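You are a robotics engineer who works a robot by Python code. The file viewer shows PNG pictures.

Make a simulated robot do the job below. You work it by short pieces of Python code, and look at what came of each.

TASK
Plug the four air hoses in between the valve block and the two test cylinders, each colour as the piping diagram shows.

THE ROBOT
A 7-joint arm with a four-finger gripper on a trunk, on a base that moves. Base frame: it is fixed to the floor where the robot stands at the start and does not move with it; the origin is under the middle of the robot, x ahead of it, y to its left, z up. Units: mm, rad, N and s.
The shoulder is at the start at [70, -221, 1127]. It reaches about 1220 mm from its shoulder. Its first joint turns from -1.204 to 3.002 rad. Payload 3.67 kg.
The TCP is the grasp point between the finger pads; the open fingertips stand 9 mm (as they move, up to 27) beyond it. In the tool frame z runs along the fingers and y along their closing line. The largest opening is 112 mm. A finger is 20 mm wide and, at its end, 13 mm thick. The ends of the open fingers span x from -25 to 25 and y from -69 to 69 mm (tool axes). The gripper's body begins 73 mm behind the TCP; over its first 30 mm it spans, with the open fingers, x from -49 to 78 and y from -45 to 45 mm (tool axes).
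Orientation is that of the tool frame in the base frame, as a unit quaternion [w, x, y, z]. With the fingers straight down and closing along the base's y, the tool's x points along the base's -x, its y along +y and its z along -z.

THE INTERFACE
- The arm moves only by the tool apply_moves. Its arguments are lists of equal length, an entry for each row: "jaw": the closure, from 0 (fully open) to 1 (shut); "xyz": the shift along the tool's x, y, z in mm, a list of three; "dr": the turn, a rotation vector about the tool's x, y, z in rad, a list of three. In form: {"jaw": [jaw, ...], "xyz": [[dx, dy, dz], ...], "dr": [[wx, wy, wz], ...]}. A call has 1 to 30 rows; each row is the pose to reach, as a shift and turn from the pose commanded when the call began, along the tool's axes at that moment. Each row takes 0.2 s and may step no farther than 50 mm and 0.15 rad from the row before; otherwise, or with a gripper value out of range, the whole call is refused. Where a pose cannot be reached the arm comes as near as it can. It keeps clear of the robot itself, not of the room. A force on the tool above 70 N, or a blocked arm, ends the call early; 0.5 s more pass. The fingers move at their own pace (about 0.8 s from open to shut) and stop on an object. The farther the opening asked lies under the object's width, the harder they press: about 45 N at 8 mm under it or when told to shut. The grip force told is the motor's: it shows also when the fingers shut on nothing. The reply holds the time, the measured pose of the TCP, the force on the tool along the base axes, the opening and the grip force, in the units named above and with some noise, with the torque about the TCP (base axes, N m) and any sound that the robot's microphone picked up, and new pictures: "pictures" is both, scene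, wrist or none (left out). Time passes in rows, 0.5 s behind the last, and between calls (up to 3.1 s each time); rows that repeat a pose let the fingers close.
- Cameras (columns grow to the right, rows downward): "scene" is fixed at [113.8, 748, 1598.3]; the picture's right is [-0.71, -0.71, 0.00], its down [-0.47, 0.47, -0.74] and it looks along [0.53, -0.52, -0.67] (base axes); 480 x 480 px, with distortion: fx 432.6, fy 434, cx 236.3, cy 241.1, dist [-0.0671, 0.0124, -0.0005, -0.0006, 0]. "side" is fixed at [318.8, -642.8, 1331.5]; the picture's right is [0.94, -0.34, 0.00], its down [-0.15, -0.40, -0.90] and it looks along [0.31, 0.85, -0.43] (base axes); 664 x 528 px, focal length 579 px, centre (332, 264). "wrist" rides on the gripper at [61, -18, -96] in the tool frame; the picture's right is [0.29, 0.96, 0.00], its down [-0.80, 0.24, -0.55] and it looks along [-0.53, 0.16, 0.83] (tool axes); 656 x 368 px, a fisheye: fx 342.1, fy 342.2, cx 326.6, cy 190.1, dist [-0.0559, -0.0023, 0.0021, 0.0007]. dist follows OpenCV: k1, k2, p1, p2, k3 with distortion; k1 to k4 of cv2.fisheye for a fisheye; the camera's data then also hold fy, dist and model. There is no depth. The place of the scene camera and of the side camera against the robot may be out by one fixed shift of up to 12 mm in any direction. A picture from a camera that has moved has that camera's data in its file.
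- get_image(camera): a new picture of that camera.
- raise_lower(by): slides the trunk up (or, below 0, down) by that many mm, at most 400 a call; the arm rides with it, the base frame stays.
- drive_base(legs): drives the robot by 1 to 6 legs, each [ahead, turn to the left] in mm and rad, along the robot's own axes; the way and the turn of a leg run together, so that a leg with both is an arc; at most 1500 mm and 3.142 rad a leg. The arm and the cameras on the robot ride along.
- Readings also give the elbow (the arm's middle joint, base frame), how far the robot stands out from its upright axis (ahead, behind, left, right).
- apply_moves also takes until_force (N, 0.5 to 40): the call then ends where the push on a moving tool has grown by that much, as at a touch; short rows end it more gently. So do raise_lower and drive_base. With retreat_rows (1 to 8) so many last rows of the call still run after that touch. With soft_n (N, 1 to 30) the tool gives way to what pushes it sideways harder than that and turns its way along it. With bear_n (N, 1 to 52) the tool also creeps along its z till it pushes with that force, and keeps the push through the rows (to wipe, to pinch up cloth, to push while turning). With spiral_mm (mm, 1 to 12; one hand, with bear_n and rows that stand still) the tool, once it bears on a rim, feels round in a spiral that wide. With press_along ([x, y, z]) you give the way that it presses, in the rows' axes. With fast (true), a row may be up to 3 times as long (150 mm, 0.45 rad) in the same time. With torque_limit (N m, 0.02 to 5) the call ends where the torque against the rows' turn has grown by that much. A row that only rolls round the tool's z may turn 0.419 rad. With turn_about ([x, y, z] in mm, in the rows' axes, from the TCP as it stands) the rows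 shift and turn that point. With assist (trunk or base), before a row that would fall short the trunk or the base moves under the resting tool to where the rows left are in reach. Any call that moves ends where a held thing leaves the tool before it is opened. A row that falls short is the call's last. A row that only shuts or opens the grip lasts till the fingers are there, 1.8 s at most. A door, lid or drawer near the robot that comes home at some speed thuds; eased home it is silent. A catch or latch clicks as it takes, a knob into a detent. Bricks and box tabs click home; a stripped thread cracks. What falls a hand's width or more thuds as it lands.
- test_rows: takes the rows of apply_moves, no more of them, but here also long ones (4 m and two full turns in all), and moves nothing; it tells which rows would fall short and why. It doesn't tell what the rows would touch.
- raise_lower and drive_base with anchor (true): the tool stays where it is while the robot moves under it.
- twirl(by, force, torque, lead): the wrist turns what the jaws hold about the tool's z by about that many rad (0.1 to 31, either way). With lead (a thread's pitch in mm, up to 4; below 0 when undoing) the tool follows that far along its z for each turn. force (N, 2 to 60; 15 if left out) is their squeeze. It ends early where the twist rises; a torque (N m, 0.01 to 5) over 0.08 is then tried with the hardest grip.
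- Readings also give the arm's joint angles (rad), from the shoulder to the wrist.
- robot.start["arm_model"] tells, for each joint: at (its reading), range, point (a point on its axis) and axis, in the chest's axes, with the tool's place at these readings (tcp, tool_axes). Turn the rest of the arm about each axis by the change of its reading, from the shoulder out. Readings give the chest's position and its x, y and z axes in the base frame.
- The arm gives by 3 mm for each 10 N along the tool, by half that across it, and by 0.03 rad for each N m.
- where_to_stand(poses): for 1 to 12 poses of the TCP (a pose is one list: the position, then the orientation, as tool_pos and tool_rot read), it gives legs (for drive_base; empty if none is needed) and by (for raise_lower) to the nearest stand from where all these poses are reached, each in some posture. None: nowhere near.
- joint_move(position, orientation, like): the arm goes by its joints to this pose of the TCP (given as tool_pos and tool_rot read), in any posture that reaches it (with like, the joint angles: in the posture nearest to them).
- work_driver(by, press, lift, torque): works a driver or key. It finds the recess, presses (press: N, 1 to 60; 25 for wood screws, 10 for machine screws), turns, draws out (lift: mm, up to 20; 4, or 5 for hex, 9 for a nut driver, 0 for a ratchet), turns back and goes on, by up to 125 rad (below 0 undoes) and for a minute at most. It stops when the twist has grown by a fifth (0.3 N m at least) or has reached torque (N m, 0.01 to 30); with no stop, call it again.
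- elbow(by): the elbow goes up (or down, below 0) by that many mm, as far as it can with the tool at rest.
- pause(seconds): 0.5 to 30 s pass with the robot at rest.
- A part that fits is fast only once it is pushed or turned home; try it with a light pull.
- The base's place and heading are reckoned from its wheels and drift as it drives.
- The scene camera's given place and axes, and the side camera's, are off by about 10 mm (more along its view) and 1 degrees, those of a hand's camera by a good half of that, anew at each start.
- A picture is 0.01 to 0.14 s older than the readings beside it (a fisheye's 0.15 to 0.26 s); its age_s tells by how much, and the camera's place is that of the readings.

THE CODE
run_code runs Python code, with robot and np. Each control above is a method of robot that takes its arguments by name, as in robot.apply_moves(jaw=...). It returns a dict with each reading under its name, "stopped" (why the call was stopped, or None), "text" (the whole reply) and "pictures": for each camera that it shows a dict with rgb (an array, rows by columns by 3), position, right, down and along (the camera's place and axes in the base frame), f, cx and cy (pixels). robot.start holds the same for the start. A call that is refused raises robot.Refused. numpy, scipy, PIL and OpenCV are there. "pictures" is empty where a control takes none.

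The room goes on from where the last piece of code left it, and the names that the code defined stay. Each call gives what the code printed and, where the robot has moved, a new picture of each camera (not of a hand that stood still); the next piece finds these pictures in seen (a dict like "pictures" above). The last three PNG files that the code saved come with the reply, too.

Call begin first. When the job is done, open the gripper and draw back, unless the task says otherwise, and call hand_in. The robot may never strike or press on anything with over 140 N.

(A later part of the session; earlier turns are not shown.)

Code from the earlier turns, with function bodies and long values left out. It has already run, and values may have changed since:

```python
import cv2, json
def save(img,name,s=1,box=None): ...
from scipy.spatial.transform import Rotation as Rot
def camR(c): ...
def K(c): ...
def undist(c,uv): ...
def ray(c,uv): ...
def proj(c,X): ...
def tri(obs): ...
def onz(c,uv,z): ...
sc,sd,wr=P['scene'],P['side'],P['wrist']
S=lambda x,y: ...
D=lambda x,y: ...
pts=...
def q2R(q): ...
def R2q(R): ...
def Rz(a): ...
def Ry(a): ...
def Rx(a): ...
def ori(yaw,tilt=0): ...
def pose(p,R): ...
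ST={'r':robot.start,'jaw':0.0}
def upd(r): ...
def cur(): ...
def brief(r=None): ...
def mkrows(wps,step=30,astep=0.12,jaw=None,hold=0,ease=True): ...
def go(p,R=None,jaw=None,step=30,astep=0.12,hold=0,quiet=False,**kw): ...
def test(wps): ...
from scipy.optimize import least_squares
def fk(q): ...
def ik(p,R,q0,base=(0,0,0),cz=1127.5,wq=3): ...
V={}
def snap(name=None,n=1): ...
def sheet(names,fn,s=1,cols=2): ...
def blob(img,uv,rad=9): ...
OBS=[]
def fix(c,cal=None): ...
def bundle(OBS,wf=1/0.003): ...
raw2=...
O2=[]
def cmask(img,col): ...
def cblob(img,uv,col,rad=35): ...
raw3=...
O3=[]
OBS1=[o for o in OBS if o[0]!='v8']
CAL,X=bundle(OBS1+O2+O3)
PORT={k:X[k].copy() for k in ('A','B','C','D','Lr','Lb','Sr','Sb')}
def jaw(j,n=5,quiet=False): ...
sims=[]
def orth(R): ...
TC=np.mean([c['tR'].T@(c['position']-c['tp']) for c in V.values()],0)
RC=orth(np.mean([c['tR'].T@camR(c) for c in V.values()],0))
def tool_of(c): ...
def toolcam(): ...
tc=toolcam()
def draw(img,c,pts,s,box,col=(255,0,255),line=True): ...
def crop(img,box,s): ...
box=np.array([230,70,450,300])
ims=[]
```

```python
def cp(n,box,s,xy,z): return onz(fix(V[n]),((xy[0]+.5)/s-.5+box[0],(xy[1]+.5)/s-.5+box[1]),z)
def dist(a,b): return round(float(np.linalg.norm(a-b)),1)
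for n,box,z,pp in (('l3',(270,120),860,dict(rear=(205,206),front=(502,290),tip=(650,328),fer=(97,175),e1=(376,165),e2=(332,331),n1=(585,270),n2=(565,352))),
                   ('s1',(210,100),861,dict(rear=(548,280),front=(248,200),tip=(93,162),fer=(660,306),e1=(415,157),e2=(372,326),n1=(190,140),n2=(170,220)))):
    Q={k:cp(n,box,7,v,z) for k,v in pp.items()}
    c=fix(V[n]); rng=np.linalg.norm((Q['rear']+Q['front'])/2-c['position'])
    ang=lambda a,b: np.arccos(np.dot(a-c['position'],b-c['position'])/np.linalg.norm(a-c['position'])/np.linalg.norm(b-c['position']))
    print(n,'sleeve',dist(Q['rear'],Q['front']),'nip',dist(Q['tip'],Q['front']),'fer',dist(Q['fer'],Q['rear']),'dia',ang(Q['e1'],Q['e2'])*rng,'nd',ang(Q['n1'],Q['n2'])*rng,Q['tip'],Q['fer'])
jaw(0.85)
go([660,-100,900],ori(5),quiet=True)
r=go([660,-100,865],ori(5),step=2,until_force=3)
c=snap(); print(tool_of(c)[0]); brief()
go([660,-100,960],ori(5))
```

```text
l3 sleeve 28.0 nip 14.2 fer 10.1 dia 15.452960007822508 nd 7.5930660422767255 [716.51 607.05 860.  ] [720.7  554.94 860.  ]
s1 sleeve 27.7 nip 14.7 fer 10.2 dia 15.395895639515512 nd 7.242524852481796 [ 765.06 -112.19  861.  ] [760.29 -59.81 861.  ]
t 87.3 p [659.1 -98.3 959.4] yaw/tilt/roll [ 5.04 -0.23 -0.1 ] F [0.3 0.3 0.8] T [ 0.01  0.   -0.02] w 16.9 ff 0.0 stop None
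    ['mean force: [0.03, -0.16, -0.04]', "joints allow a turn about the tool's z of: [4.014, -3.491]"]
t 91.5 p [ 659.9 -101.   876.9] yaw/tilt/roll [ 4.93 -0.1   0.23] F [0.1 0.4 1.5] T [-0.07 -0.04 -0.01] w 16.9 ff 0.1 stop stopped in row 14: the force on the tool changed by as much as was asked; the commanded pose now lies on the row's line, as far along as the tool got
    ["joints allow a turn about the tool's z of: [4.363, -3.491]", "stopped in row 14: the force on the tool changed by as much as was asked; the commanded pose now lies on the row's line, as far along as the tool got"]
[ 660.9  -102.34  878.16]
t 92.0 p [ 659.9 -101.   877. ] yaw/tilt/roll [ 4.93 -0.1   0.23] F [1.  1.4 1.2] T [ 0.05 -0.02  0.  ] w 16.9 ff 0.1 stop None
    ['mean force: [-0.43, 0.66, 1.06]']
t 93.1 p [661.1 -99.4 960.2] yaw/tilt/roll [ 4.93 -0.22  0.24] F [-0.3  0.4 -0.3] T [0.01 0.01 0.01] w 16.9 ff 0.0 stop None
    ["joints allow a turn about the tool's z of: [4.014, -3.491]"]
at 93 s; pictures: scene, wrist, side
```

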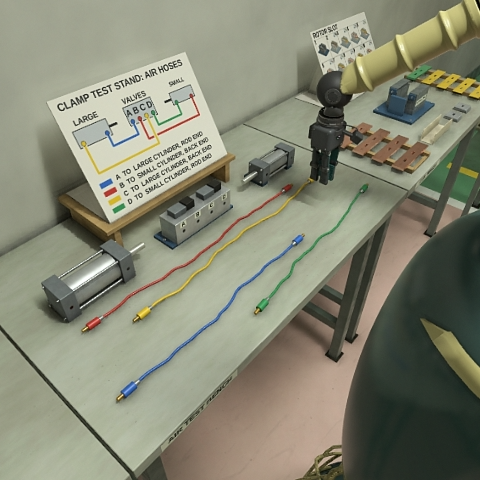

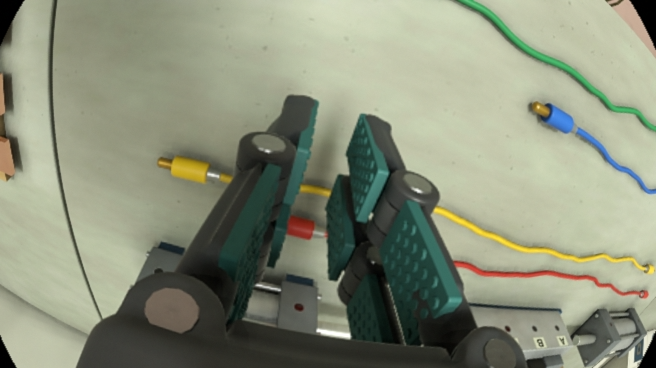

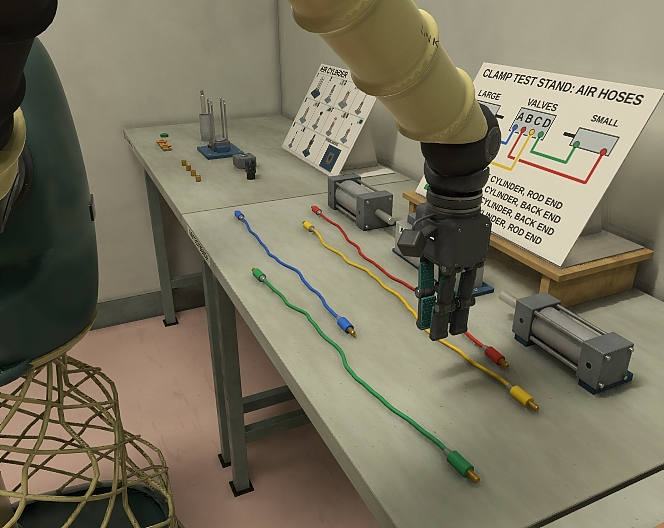

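```python
Vbak=V
V={}
for n,c in Vbak.items():
    d=dict(c); d['position']=c['tp']+c['tR']@TC; d['right'],d['down'],d['along']=(c['tR']@RC).T; V[n]=d
_=bundle(OBS1+O2+O3)
V=Vbak
for n,c in V.items():
    p,R=tool_of(c); print(n,p-c['tp'],np.degrees(Rot.from_matrix(R@c['tR'].T).as_rotvec()))
```

```text
cal [  4.81  -2.33 -10.63] [-0.29 -0.53 -0.45] -0.0008704842268253436 sd [1.06 0.81 1.03] [0.16 0.22 0.15]
rms 0.9664131173989688
  big v0 D [-1.36 -0.59]
  big v0 C [-2.08 -0.18]
  big v0 B [-1.95  0.04]
  big v0 A [-1.73  0.05]
  big v1 D [ 1.73 -0.16]
  big v1 C [1.29 0.19]
  big v1 B [1.51 0.34]
  big v1 A [1.66 0.17]
  big v2 C [-1.63 -0.66]
  big v2 B [-1.43 -0.7 ]
  big v2 A [-0.96 -0.74]
  big v3 B [0.27 1.21]
  big l1 Lr [ 0.77 -1.52]
  big l3 Lb [-0.6  -1.22]
  big s2 Sb [-2.91 -0.33]
  big s2 Sr [-2.69  0.03]
  big s3 Sb [0.13 2.37]
  big s5 Sb [ 0.11 -1.36]
  big s5 Sr [-0.29 -1.42]
  big l4 rL [ 0.22 -1.66]
  big s2 rR [-3.69  0.16]
  big s5 rR [-0.41 -2.31]
A [791.17 276.6  889.83] [0.68 0.42 0.86]
B [796.51 226.63 889.69] [0.53 0.36 0.75]
C [801.15 176.3  889.9 ] [0.63 0.38 0.78]
D [804.43 126.82 891.09] [0.72 0.44 0.67]
Lb [762.64 601.57 887.88] [1.57 0.92 1.7 ]
Lr [774.89 450.31 890.77] [0.62 0.4  1.01]
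Sb [ 834.87 -181.76  890.34] [0.71 0.51 0.95]
Sr [821.96 -56.59 890.7 ] [0.55 0.42 0.82]
rL [718.79 581.05 858.78] [0.43 0.42 1.16]
rR [761.95 -81.79 860.9 ] [0.38 0.33 0.88]
v0 [ 0.12 -0.92 -0.58] [-0.06 -0.02  0.01]
v1 [-1.48  1.97  0.67] [0.12 0.03 0.15]
v2 [ 0.14 -0.01 -0.36] [-0.07 -0.07  0.02]
v3 [0.71 1.37 0.39] [-0.15 -0.12 -0.04]
v4 [-0.19  0.85 -0.37] [0.04 0.15 0.09]
v5 [-1.34 -0.11  0.27] [-0.16  0.05  0.03]
v6 [-0.15 -0.38  0.19] [-0.19 -0.07 -0.03]
v7 [1.35 0.25 0.27] [ 0.04  0.09 -0.04]
v8 [ 0.87  0.16 -0.57] [ 0.06 -0.11  0.01]
l0 [ 0.47  0.87 -0.37] [ 0.01 -0.03 -0.08]
l1 [-1.33  0.44 -0.91] [-0.    0.01 -0.04]
l2 [-0.34 -0.87 -0.66] [ 0.06 -0.06  0.16]
l3 [ 0.38 -0.41 -0.85] [ 0.02  0.01 -0.01]
l4 [-0.6  -1.32 -0.91] [ 0.12  0.1  -0.03]
l5 [0.18 0.52 0.27] [-0.12 -0.02 -0.  ]
s0 [ 0.03  0.25 -0.42] [ 0.08 -0.11 -0.07]
s1 [-0.13 -0.56  0.79] [ 0.04  0.12 -0.01]
s2 [ 0.34 -1.59  0.61] [-0.04 -0.15 -0.05]
s3 [ 0.96  0.18 -0.01] [ 0.12 -0.11  0.01]
s4 [-0.12 -0.43 -0.45] [-0.06  0.08  0.17]
s5 [-0.45  0.28  0.11] [ 0.1  -0.03 -0.02]
j0 [ 0.63 -0.72  0.83] [-0.19  0.11 -0.06]
j1 [ 0.61 -0.67  0.83] [-0.16  0.12 -0.06]
j2 [ 0.59 -0.61  0.73] [-0.13  0.13 -0.06]
j3 [ 0.58 -0.65  0.73] [-0.09  0.03 -0.06]
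at 93 s; pictures: none, as the robot has not moved
```

```python
ZT=851.5; ZP=859.5
def refit(c0,uvs,Xs):
    def mk(x):
        d=dict(c0); d['position']=c0['position']+x[:3]; d['right'],d['down'],d['along']=(Rot.from_rotvec(x[3:]).as_matrix()@orth(camR(c0))).T; return d
    s=least_squares(lambda x:np.r_[(proj(mk(x),Xs)-uvs).ravel()/0.5,x[:3]/15,x[3:]/0.025],np.zeros(6),x_scale='jac')
    print(s.x[:3],np.degrees(s.x[3:]),np.abs(s.fun[:-6]).max()*.5); return mk(s.x)
XX=dict(X); XX['rL'][2]=ZP; XX['rR'][2]=ZP+1
mp={'A':'A','B':'B','C':'C','D':'D','Lrod':'Lr','Srod':'Sr','Sback':'Sb','redR':'rR','redL':'rL'}
SC=refit(sc,np.array([pts[k][0] for k in mp]+[S(154,742)]),np.array([XX[v] for v in mp.values()]+[XX['Lb']]))
SD=refit(sd,np.array([pts[k][1] for k in mp]),np.array([XX[v] for v in mp.values()]))
def topview(c,img=None,z=ZT+3,xr=(380,900),yr=(-380,720),s=1.2,grid=True):
    img=c['rgb'] if img is None else img
    ys=yr[1]-np.arange(int((yr[1]-yr[0])*s))/s; xs=xr[1]-np.arange(int((xr[1]-xr[0])*s))/s
    Y,Xg=np.meshgrid(ys,xs); Pw=np.stack([Xg.ravel(),Y.ravel(),np.full(Y.size,z)],1)
    Xc=(Pw-c['position'])@camR(c)
    if c.get('model')=='fisheye': uv=proj(c,Pw)
    else:
        n=Xc[:,:2]/Xc[:,2:]; r2=(n**2).sum(1,keepdims=True); k=c.get('dist',[0,0]); n=n*(1+k[0]*r2+k[1]*r2**2); uv=n*[c['f'],c.get('fy',c['f'])]+[c['cx'],c['cy']]
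    uv=uv.astype(np.float32); o=cv2.remap(img,uv[:,0].reshape(Y.shape),uv[:,1].reshape(Y.shape),cv2.INTER_CUBIC)
    if grid:
        g=100 if s<3 else 20
        for x in range(int(np.ceil(xr[0]/g)*g),int(xr[1]),g):
            for y in range(int(np.ceil(yr[0]/g)*g),int(yr[1]),g):
                cv2.drawMarker(o,(int((yr[1]-y)*s),int((xr[1]-x)*s)),(255,255,255),cv2.MARKER_CROSS,7,1)
            cv2.putText(o,str(x),(2,int((xr[1]-x)*s)+4),0,0.45,(255,0,255),1)
        for y in range(int(np.ceil(yr[0]/g)*g),int(yr[1]),g): cv2.putText(o,str(y),(int((yr[1]-y)*s)-14,o.shape[0]-4),0,0.45,(255,0,255),1)
        for k,p in PORT.items(): cv2.circle(o,(int((yr[1]-p[1])*s),int((xr[1]-p[0])*s)),3,(255,0,255),-1)
    return o
def themap(fn='map.png'):
    a=robot.get_image(camera='scene')['pictures']['scene']['rgb']; b=robot.get_image(camera='side')['pictures']['side']['rgb']
    save(np.vstack([topview(SC,a),topview(SD,b)]),fn)
save(np.vstack([topview(SC),topview(SD)]),'map.png')
```

```text
[ -4.04   3.19 -12.28] [-0.38 -0.    1.14] 1.162440823142731
[ -4.17 -12.45  11.79] [ 0.11  1.1  -0.08] 0.7993745260058915
at 93 s; pictures: map.png
```

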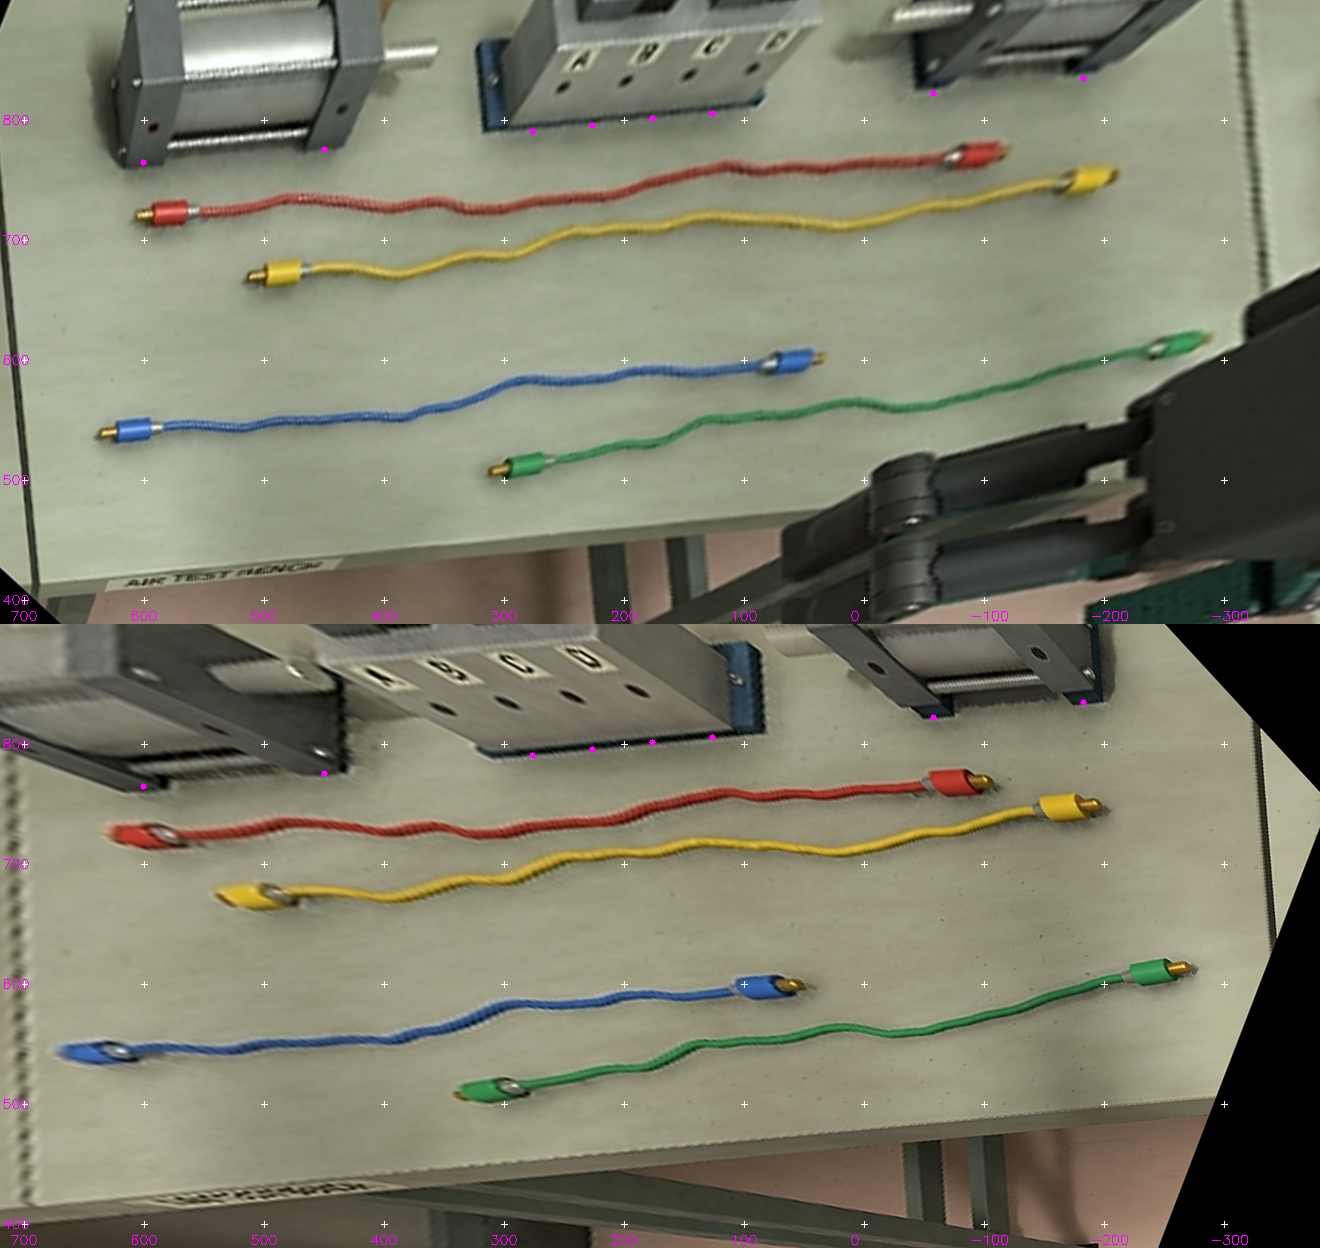

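```python
from scipy import ndimage as ndi
YAW=5.4
def plugmask(img,col):
    h=cv2.cvtColor(img,cv2.COLOR_RGB2HSV); H,Sx,Vv=[h[...,i].astype(int) for i in range(3)]
    brass=(H>=12)&(H<30)&(Sx>115)&(Vv>45)
    if col=='r': m=((H<12)|(H>168))&(Sx>105)&(Vv>45)
    if col=='y': m=(H>=18)&(H<34)&(Sx>125)&(Vv>60)
    if col=='b': m=(H>100)&(H<122)&(Sx>100)&(Vv>50)
    if col=='g': m=(H>55)&(H<76)&(Sx>100)&(Vv>45)
    return m|brass
def rims(cen,a,parts=((8,-14,14),(3.8,14,27.5),(2.6,27.5,28.5))):
    a=a/np.linalg.norm(a); e1=np.cross(a,[0.01,0.02,1]); e1/=np.linalg.norm(e1); e2=np.cross(a,e1); t=np.linspace(0,2*np.pi,32,endpoint=False)
    ring=np.outer(np.cos(t),e1)+np.outer(np.sin(t),e2)
    return [np.vstack([cen+a*s0+r*ring,cen+a*s1+r*ring]) for r,s0,s1 in parts]
def outline(c,cen,a):
    hs=[cv2.convexHull(proj(c,p).astype(np.float32)) for p in rims(cen,a)]; return hs
def render(c,cen,a,box,s):
    m=np.zeros(((box[3]-box[1])*s,(box[2]-box[0])*s),np.uint8)
    for h in outline(c,cen,a): cv2.fillConvexPoly(m,np.round(((h.reshape(-1,2)-box[:2]+.5)*s-.5)*16).astype(np.int32),255,cv2.LINE_AA,4)
    return m.astype(np.float32)/255
def show(c,cen,a,s=6,rad=55,extra=None):
    u,v=proj(c,cen+a*6)[0]; box=np.array([u-rad,v-rad,u+rad,v+rad]).astype(int); box[:2]=np.clip(box[:2],0,[656-2*rad,368-2*rad]); box[2:]=box[:2]+2*rad
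    im=crop(c['rgb'],box,s)
    for h in outline(c,cen,a): cv2.polylines(im,[np.round(((h.reshape(-1,2)-box[:2]+.5)*s-.5)*16).astype(np.int32)],True,(255,0,255),1,cv2.LINE_AA,4)
    if extra is not None:
        for e in extra: draw(im,c,e,s,box,(0,255,255))
    return im
def axis(yaw,pit=0): y,p=np.radians([yaw,pit]); return np.array([np.cos(y)*np.cos(p),np.sin(y)*np.cos(p),np.sin(p)])
from scipy.optimize import minimize
def findplug(cs,col,xy,yaw,z=ZP,free_z=False,rad=70):
    cs=[fix(c) for c in cs]; data=[]; s=3
    for c in cs:
        u,v=proj(c,[xy[0],xy[1],z])[0]; box=np.array([max(0,u-rad),max(0,v-rad),min(656,u+rad),min(368,v+rad)]).astype(int)
        im=crop(c['rgb'],box,s); m=plugmask(im,col).astype(np.uint8); m=cv2.morphologyEx(m,cv2.MORPH_CLOSE,np.ones((5,5),np.uint8)).astype(np.float32)
        g=im.astype(float).mean(2); h=cv2.cvtColor(im,cv2.COLOR_RGB2HSV)
        occ=(m==0)&((g<62)|((h[...,0]>=76)&(h[...,0]<100)&(h[...,1]>70)))
        data.append((c,box,np.where(occ,0,2*m-1).astype(np.float32)))
    def cost(x,dat):
        zz=x[3] if free_z else z
        return -sum((render(c,np.array([x[0],x[1],zz]),axis(x[2]),box,s)*w).sum() for c,box,w in dat)
    x=np.array([xy[0],xy[1],yaw,z][:4 if free_z else 3],float)
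    best=min(((cost(x+np.r_[dx,dy,np.zeros(len(x)-2)],data),dx,dy) for dx in range(-12,13,4) for dy in range(-12,13,4))); x[:2]+=best[1:]
    for st in (3,0.7):
        sim=np.vstack([x]+[x+np.eye(len(x))[i]*st*(3 if i==2 else 1) for i in range(len(x))])
        o=minimize(cost,x,args=(data,),method='Nelder-Mead',options=dict(initial_simplex=sim,xatol=.03,fatol=1)); x=o.x
    cen=np.array([x[0],x[1],x[3] if free_z else z]); 
    print('plug',col,cen,'yaw',round(x[2],1),'score',round(-o.fun/sum(render(c,cen,axis(x[2]),box,s).sum() for c,box,w in data),2))
    return cen,x[2],np.hstack([show(c,cen,axis(x[2]),5) for c in cs])
cen,yw,im=findplug([V['s1'],V['s2'],V['s3']],'y',(750,-185),-82,free_z=True); save(im,'fit0.png')
def gpose(cen,yw,z,back=16): return np.array([*(cen[:2]-axis(yw)[:2]*back),z])
ST['jaw']=0.7
go(gpose(cen,yw,960),ori(yw),quiet=True); go(gpose(cen,yw,915),ori(yw)); c=snap('h')
cen,yw,im=findplug([c],'y',cen[:2],yw); save(im,'fit.png')
```

```text
plug y [ 742.24 -174.27  861.98] yaw -83.7 score 0.73
t 97.0 p [ 740.8 -158.7  915.7] yaw/tilt/roll [-83.51  -0.15   0.17] F [0.3 0.1 0.1] T [-0.01  0.    0.  ] w 34.0 ff 0.2 stop None
    ["joints allow a turn about the tool's z of: [2.793, -4.887]"]
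plug y [ 742.43 -173.84  859.5 ] yaw -84.1 score 0.78
at 97 s; pictures: scene, wrist, side, fit0.png, fit.png
```

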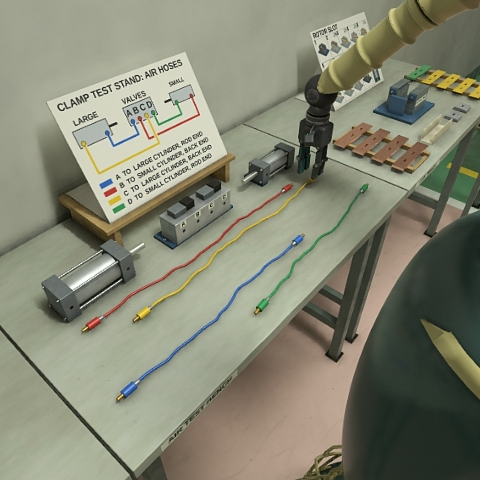

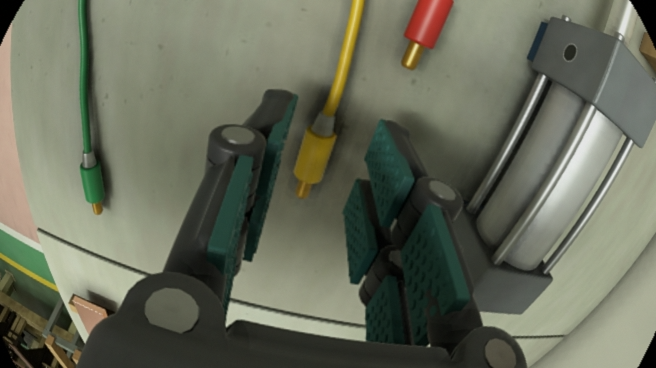

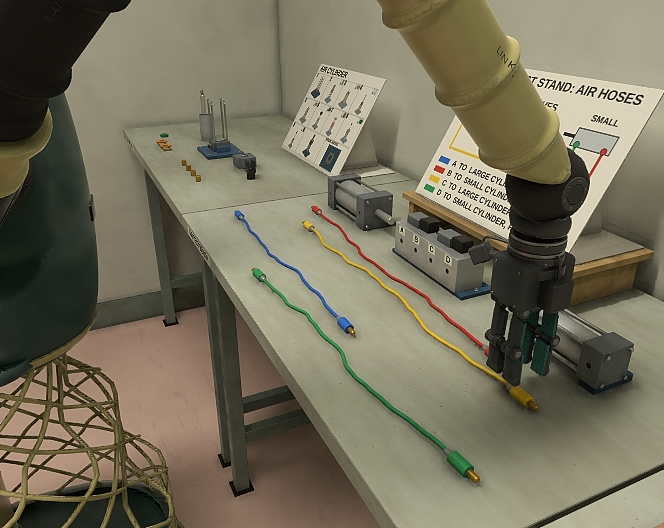

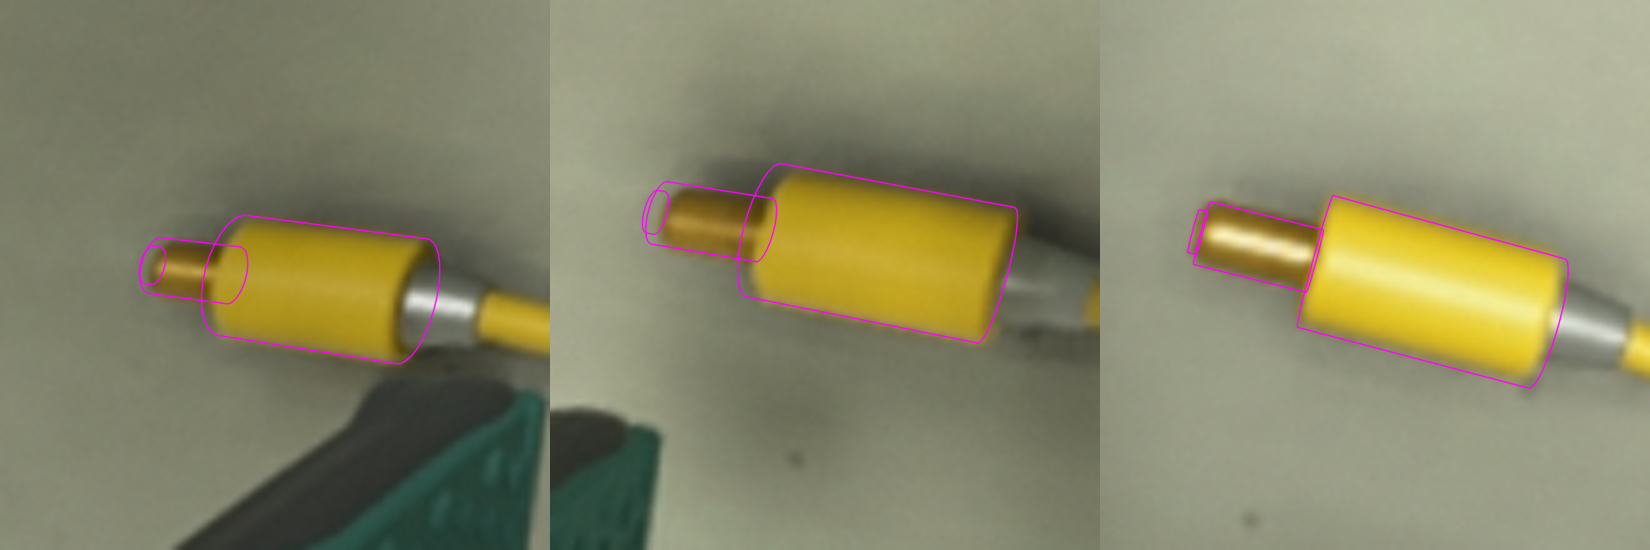

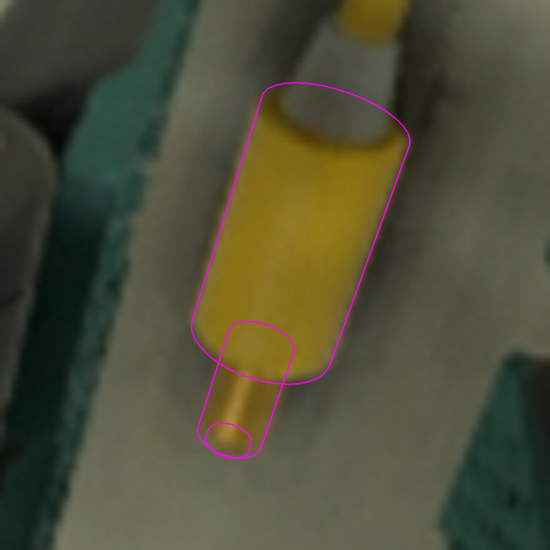

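```python
def rel(dp,dR=None,n=1,hold=0,j=None,quiet=True,**kw):
    R=cur()[1]; d=R.T@np.array(dp,float); w=np.zeros(3) if dR is None else R.T@np.array(dR,float)
    j=ST['jaw'] if j is None else j; ST['jaw']=j
    ss=[(i+1)/n for i in range(n)]+[1]*hold
    r=upd(robot.apply_moves(jaw=[float(j)]*len(ss),xyz=[(d*s).tolist() for s in ss],dr=[(w*s).tolist() for s in ss],**kw))
    if not quiet or r['stopped']: brief()
    return r
def tpose():
    return tool_of(robot.get_image(camera='wrist')['pictures']['wrist'])
def fine(p,R,tol=0.35,it=3,step=10,**kw):
    for i in range(it):
        a,B=tpose(); e=np.array(p)-a; w=Rot.from_matrix(R@B.T).as_rotvec()
        if np.linalg.norm(e)<tol and np.linalg.norm(w)<0.004: break
        r=rel(e,w,n=max(1,int(np.ceil(max(np.linalg.norm(e)/step,np.linalg.norm(w)/0.1)))),hold=1,**kw)
        if r['stopped']: break
    a,B=tpose(); print('fine err',np.array(p)-a,np.degrees(Rot.from_matrix(R@B.T).as_rotvec()))
ST['jaw']=0.75
fine(gpose(cen,yw,893),ori(yw)); c=snap('h'); cen,yw,im1=findplug([c],'y',cen[:2],yw)
fine(gpose(cen,yw,880),ori(yw),step=4,until_force=5); c=snap('h2'); brief(); cen2,yw2,im2=findplug([c],'y',cen[:2],yw)
p,R=tool_of(c); print('in tool',R.T@(cen2-p))
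save(np.hstack([im1,im2]),'fit.png')
```

```text
fine err [0.26 0.33 0.06] [-0.55  0.06 -0.05]
plug y [ 741.33 -173.2   859.5 ] yaw -83.0 score 0.82
fine err [-0.12  2.74  0.33] [ 0.12 -0.05  0.05]
t 103.4 p [ 739.1 -158.8  880.9] yaw/tilt/roll [-83.19   0.08  -0.09] F [-0.1  0.5 -0.7] T [-0.01  0.    0.02] w 28.0 ff 0.0 stop None
    ['mean force: [-0.25, 0.13, -0.31]']
plug y [ 741.74 -173.5   859.5 ] yaw -82.9 score 0.75
in tool [-13.73   0.7   20.32]
at 103 s; pictures: scene, wrist, side, fit.png
```

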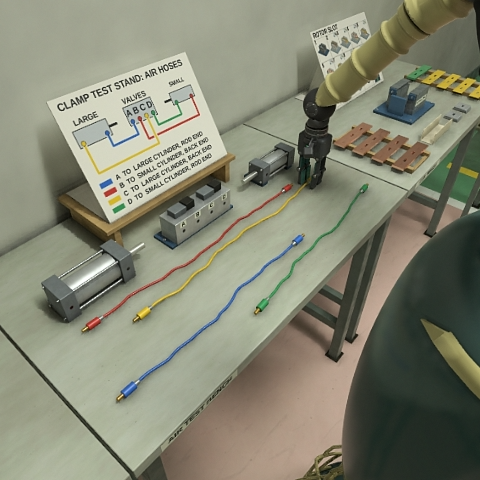

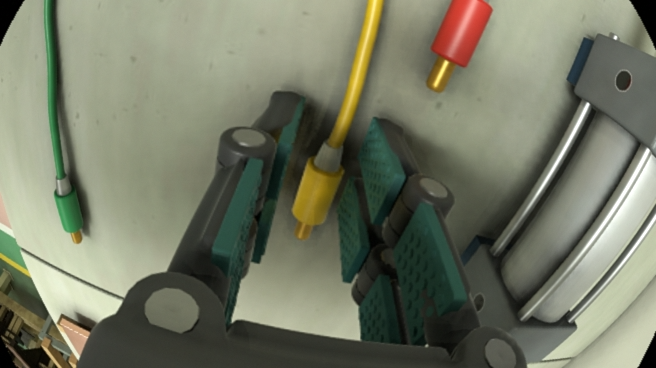

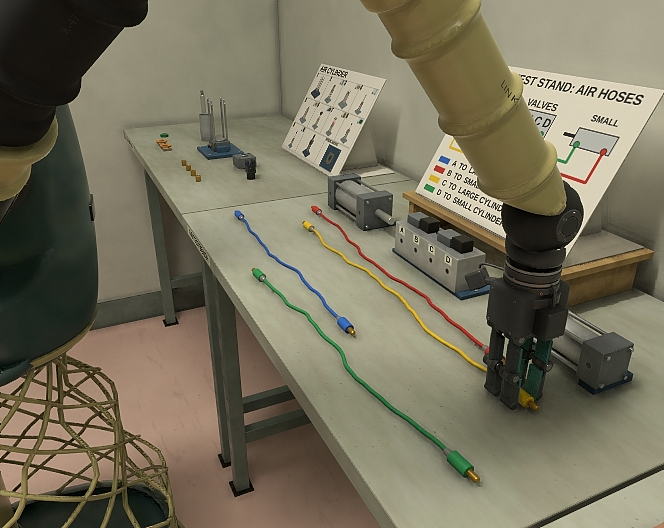

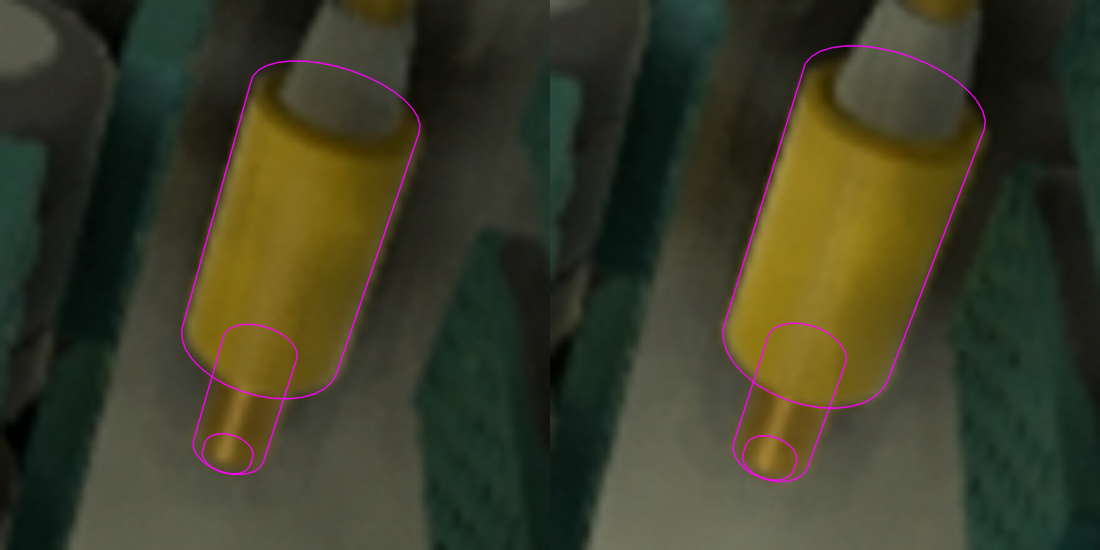

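```python
a,B=tpose()
for d in ([0,1,0],[0,1,0],[0,1,0],[0,1,0],[0,-1,0],[0,-1,0],[0,-1,0],[0,1,0],[0,1,0]):
    rel(d,hold=1); b,B2=tpose(); upd(robot.pause(seconds=0.5)); b2,_=tpose(); print(d,b-a,b2-a,np.degrees(Rot.from_matrix(B2@B.T).as_rotvec()),cur()[0]-a)
```

```text
[0, 1, 0] [0.63 2.3  0.34] [0.52 2.21 0.33] [-0.01 -0.07  0.01] [-0.2   1.6   0.61]
[0, 1, 0] [1.07 2.23 0.69] [1.16 2.32 0.69] [-0.05 -0.08  0.04] [-0.5   3.2   0.51]
[0, 1, 0] [ 1.26  5.5  -0.39] [ 1.26  5.49 -0.28] [ 0.01 -0.07 -0.06] [0.1  3.9  1.21]
[0, 1, 0] [-0.27  6.02  0.58] [-0.26  6.03  0.58] [-0.05 -0.08  0.  ] [-0.3   5.2   0.41]
[0, -1, 0] [-0.26  6.04  0.58] [-0.25  5.94  0.58] [-0.04 -0.08  0.  ] [-0.3   5.1   0.51]
[0, -1, 0] [0.67 3.56 0.56] [0.67 3.46 0.66] [ 0.03 -0.19  0.05] [-0.    2.3   0.41]
[0, -1, 0] [0.85 1.4  0.91] [0.85 1.4  0.91] [ 0.02 -0.07 -0.07] [0.6  1.8  0.81]
[0, 1, 0] [0.55 3.41 0.93] [0.47 3.3  0.94] [ 0.01 -0.08  0.01] [-0.3   3.7   1.41]
[0, 1, 0] [-0.1   5.19 -0.7 ] [-0.2   5.09 -0.69] [ 0.01 -0.03 -0.06] [-0.4   3.7  -0.49]
at 114 s; pictures: scene, wrist, side
```

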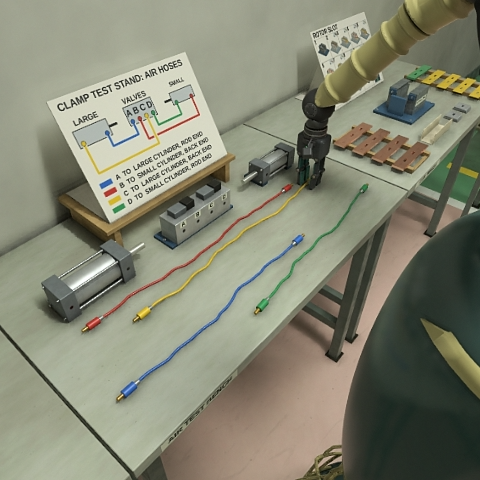

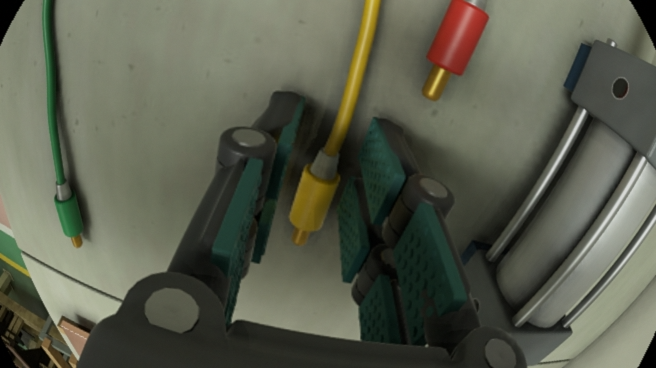

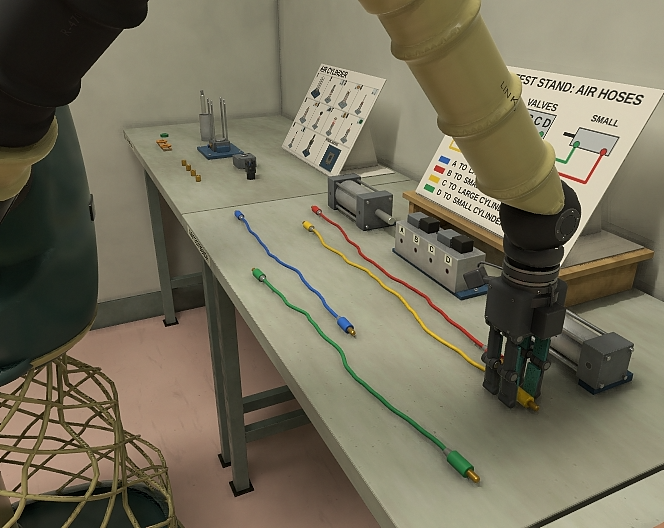

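```python
def track(im0,im1,uv,rad=22,sr=12):
    u,v=uv; t=cv2.resize(im0[v-rad:v+rad,u-rad:u+rad],None,fx=4,fy=4,interpolation=cv2.INTER_CUBIC); s=cv2.resize(im1[v-rad-sr:v+rad+sr,u-rad-sr:u+rad+sr],None,fx=4,fy=4,interpolation=cv2.INTER_CUBIC)
    m=cv2.matchTemplate(s,t,cv2.TM_CCOEFF_NORMED); _,mx,_,loc=cv2.minMaxLoc(m); return np.array(uv)+np.array(loc)/4-sr
rel([0,0,4],hold=1)
c0=snap(); f0=fix(c0); a,B=tool_of(c0); t0=cur()[0]
fe=[(436,80),(621,84),(74,232),(312,205)]; zs=[860,890,860,862]; W=[onz(f0,u,z) for u,z in zip(fe,zs)]
cum=np.zeros(3)
for d in ([0,-1,0],[0,-1,0],[0,-1,0],[0,0,0],[0,1,0],[0,1,0],[1,0,0],[-1,0,0],[0,-1,0]):
    rel(d,hold=1); cum+=d; c=snap(); uv=np.array([track(c0['rgb'],c['rgb'],u,15) for u in fe])
    def f(x):
        g=dict(f0); g['position']=f0['position']+x; return (proj(g,W)-uv).ravel()
    s=least_squares(f,np.zeros(3)); print('cmd',cum,'img',s.x,'res %.2f'%np.abs(s.fun).max(),'cam',tool_of(c)[0]-a,'tp',cur()[0]-t0)
```

```text
cmd [ 0. -1.  0.] img [ 0.43 -0.99 -0.24] res 0.36 cam [ 0.53 -0.63  1.44] tp [ 1.2  0.  -0.6]
cmd [ 0. -2.  0.] img [ 0.02 -2.13 -0.96] res 0.73 cam [ 0.41 -2.8   0.5 ] tp [ 0.4 -2.6 -0.2]
cmd [ 0. -3.  0.] img [ 0.25 -2.77 -0.5 ] res 0.79 cam [ 0.7 -3.3  1. ] tp [ 0.6 -3.1  0.3]
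cmd [ 0. -3.  0.] img [ 0.23 -2.73 -0.49] res 0.73 cam [ 0.6  -3.3   1.01] tp [ 0.6 -3.1  0.3]
cmd [ 0. -2.  0.] img [ 0.33 -1.84 -1.02] res 0.65 cam [ 0.8  -2.4   0.51] tp [ 0.8 -2.2 -0.2]
cmd [ 0. -1.  0.] img [ 0.43 -0.98 -0.27] res 0.30 cam [ 0.17 -1.62  0.56] tp [ 1.8 -0.8 -0.8]
cmd [ 1. -1.  0.] img [ 1.31 -0.75 -0.82] res 0.36 cam [ 1.71 -0.24  1.26] tp [ 2.4 -0.1  0.7]
cmd [ 0. -1.  0.] img [ 0.21 -1.14 -0.36] res 0.54 cam [ 0.98 -2.13  1.14] tp [ 1.5 -1.7 -0.5]
cmd [ 0. -2.  0.] img [ 0.32 -1.71 -0.91] res 0.57 cam [ 0.04 -1.88  0.81] tp [ 1.7 -0.2 -0.9]
at 124 s; pictures: scene, wrist, side
```

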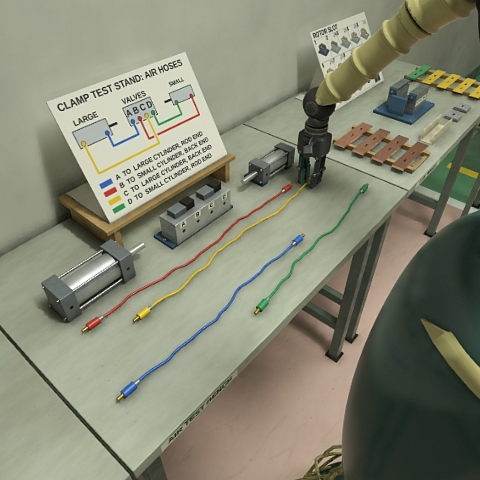

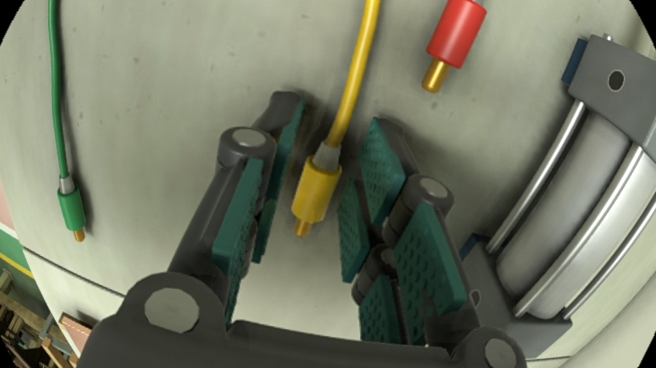

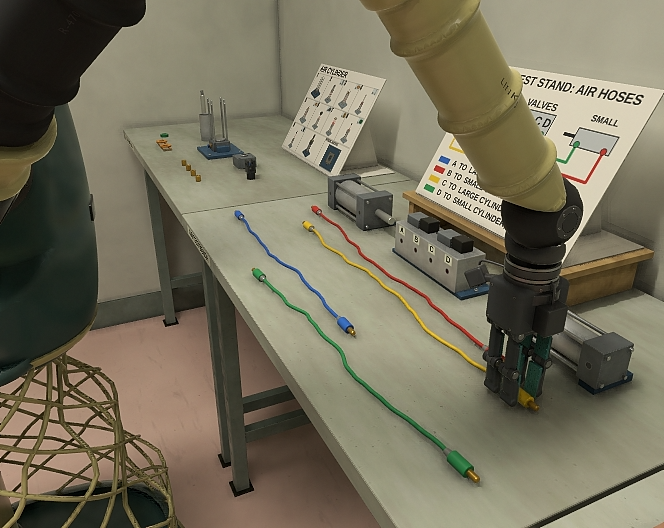

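```python
EST={'p':None,'R':None}
def meas():
    a,B=tpose(); r=ST['r']; return 0.6*a+0.4*np.array(r['tool_pos']),orth(0.6*B+0.4*q2R(r['tool_rot']))
EST['p'],EST['R']=meas(); EST['p']=a+cum+[0.6,-0.3,0.3]
def cur(): return EST['p'].copy(),EST['R'].copy()
def run(rows,gain=None,**kw):
    r=upd(robot.apply_moves(**rows,**kw))
    d=np.array(rows['xyz'][-1]); w=np.array(rows['dr'][-1]); p=EST['p']+EST['R']@d; R=EST['R']@Rot.from_rotvec(w).as_matrix()
    mp_,mR=meas(); big=np.linalg.norm(d)+200*np.linalg.norm(w)
    g=0 if big<1e-6 else (0.15 if big<30 else 0.4)
    if np.linalg.norm(r['contact_force'])>3: g=0
    if gain is not None: g=gain
    if r['stopped'] or 'bear_n' in kw or 'soft_n' in kw or (np.linalg.norm(mp_-p)>4 and np.linalg.norm(r['contact_force'])<3): g=1
    EST['p']=p+g*(mp_-p); EST['R']=orth(R+g*(mR-R)); ST['meas']=mp_
    return r
def go(p,R=None,jaw=None,step=30,astep=0.12,hold=1,quiet=False,**kw):
    p=np.array(p,float)
    if R is None: R=cur()[1]
    if jaw is not None: ST['jaw']=jaw
    while True:
        rows=mkrows([(p,R)],step,astep,hold=hold); n=len(rows['jaw']); last=n<=30
        if not last:
            k=min(30,n-hold-1); rows={a:b[:k] for a,b in rows.items()}
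        r=run(rows,**kw)
        if r['stopped'] or last: break
    if not quiet or r['stopped']: brief()
    return r
def rel(dp,n=1,hold=1,quiet=True,**kw):
    d=EST['R'].T@np.array(dp,float); ss=[(i+1)/n for i in range(n)]+[1]*hold
    r=run(dict(jaw=[float(ST['jaw'])]*len(ss),xyz=[(d*s).tolist() for s in ss],dr=[[0,0,0]]*len(ss)),**kw)
    if not quiet or r['stopped']: brief()
    return r
def look(name=None,n=2):
    c=snap(name,n); p,R=cur(); c['position']=p+R@TC; c['right'],c['down'],c['along']=(R@RC).T; return c
c=look(); cen,yw,im1=findplug([c],'y',cen[:2],yw); print(cur()[0])
go(gpose(cen,yw,879.7),ori(yw),step=2); c=look(); cen2,yw2,im2=findplug([c],'y',cen[:2],yw); p,R=cur(); print('in tool',R.T@(cen2-p))
jaw(0.82,3); jaw(1.0,5); c=look('g1')
save(np.hstack([im2,show(fix(c),cen2,axis(yw2),5)]),'fit.png')
```

```text
plug y [ 742.01 -173.57  859.5 ] yaw -83.1 score 0.79
[ 739.68 -157.23  883.41]
t 125.9 p [ 739.  -157.7  881.1] yaw/tilt/roll [-83.11  -0.41  -0.06] F [ 0.6 -0.4 -1. ] T [ 0.03  0.   -0.02] w 28.0 ff 0.0 stop None
    ["joints allow a turn about the tool's z of: [2.793, -4.887]"]
plug y [ 741.89 -172.65  859.5 ] yaw -83.0 score 0.75
in tool [-15.08   0.18  20.34]
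t 127.3 p [ 740.7 -156.9  880.5] yaw/tilt/roll [-83.03  -0.41  -0.06] F [ 0.3 -0.3 -0.2] T [ 0.04 -0.01 -0.01] w 19.8 ff 0.1 stop None
    ['mean force: [0.17, -0.1, -0.07]', "joints allow a turn about the tool's z of: [2.793, -4.887]"]
t 128.7 p [ 740.4 -157.2  880.6] yaw/tilt/roll [-83.03  -0.41  -0.06] F [-0.6  0.6  0.1] T [-0.01  0.03  0.02] w 15.9 ff 44.7 stop None
    ['mean force: [0.16, 0.28, 0.09]', "joints allow a turn about the tool's z of: [2.793, -4.887]"]
at 129 s; pictures: scene, wrist, side, fit.png
```

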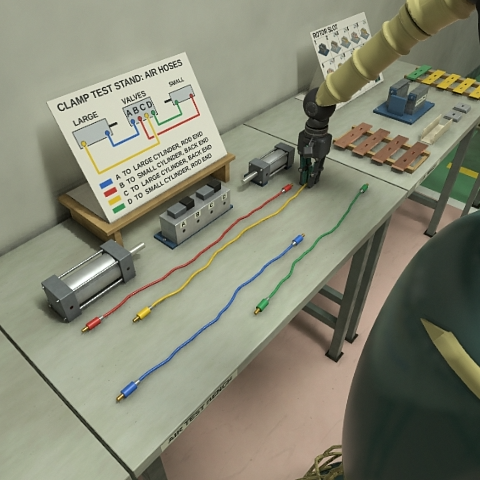

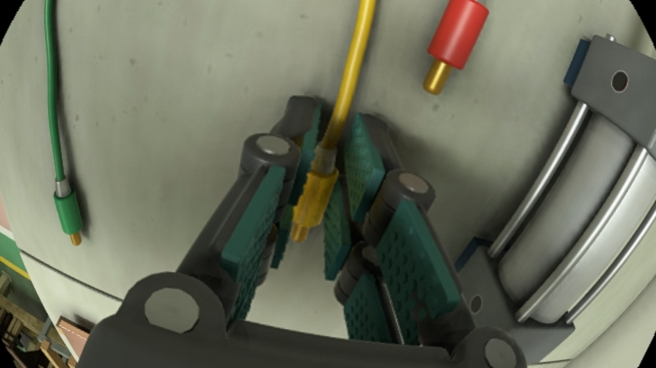

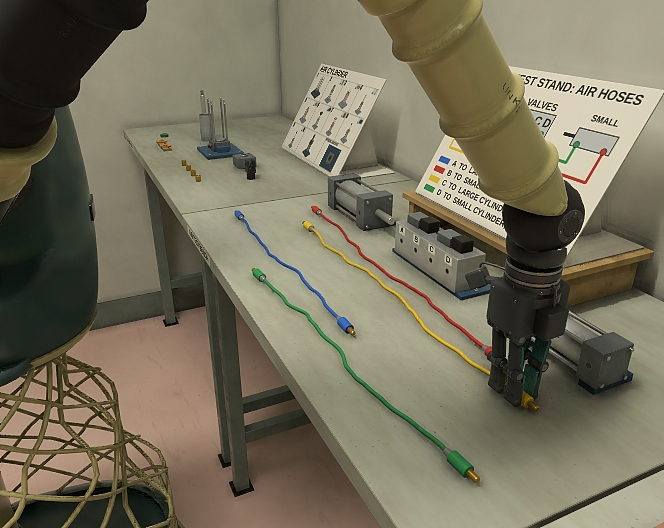

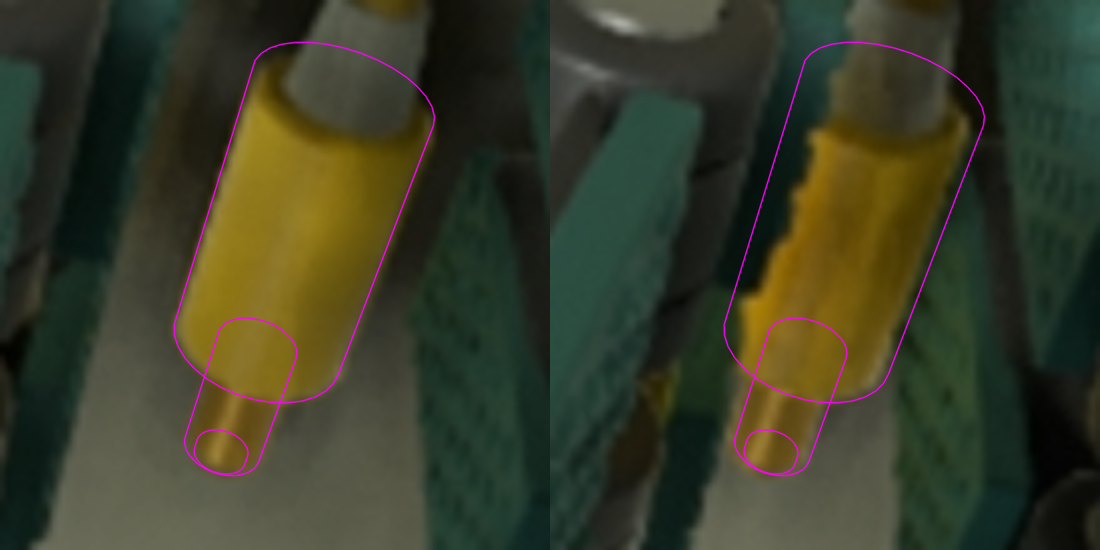

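```python
p,R=cur(); go(p+[0,8,60],R,step=15); c=look('g2')
go([700,-80,990],ori(-50),step=20); c=look('g3'); themap()
b=[250,130,360,270]; save(np.hstack([crop(V[n]['rgb'],b,4) for n in ('g1','g2','g3')]),'fit.png')
```

```text
t 130.7 p [ 739.9 -148.8  939.7] yaw/tilt/roll [-83.03  -0.41  -0.06] F [ 0.2 -0.1 -0.7] T [ 0.01  0.01 -0.02] w 15.9 ff 45.3 stop None
    ["joints allow a turn about the tool's z of: [2.793, -4.887]"]
t 132.6 p [699.3 -80.4 990.9] yaw/tilt/roll [-50.05  -0.     0.  ] F [ 0.1 -0.1 -1.7] T [-0.03 -0.01  0.  ] w 15.9 ff 45.0 stop None
    ["joints allow a turn about the tool's z of: [2.967, -4.538]"]
at 133 s; pictures: scene, wrist, side, map.png, fit.png
```

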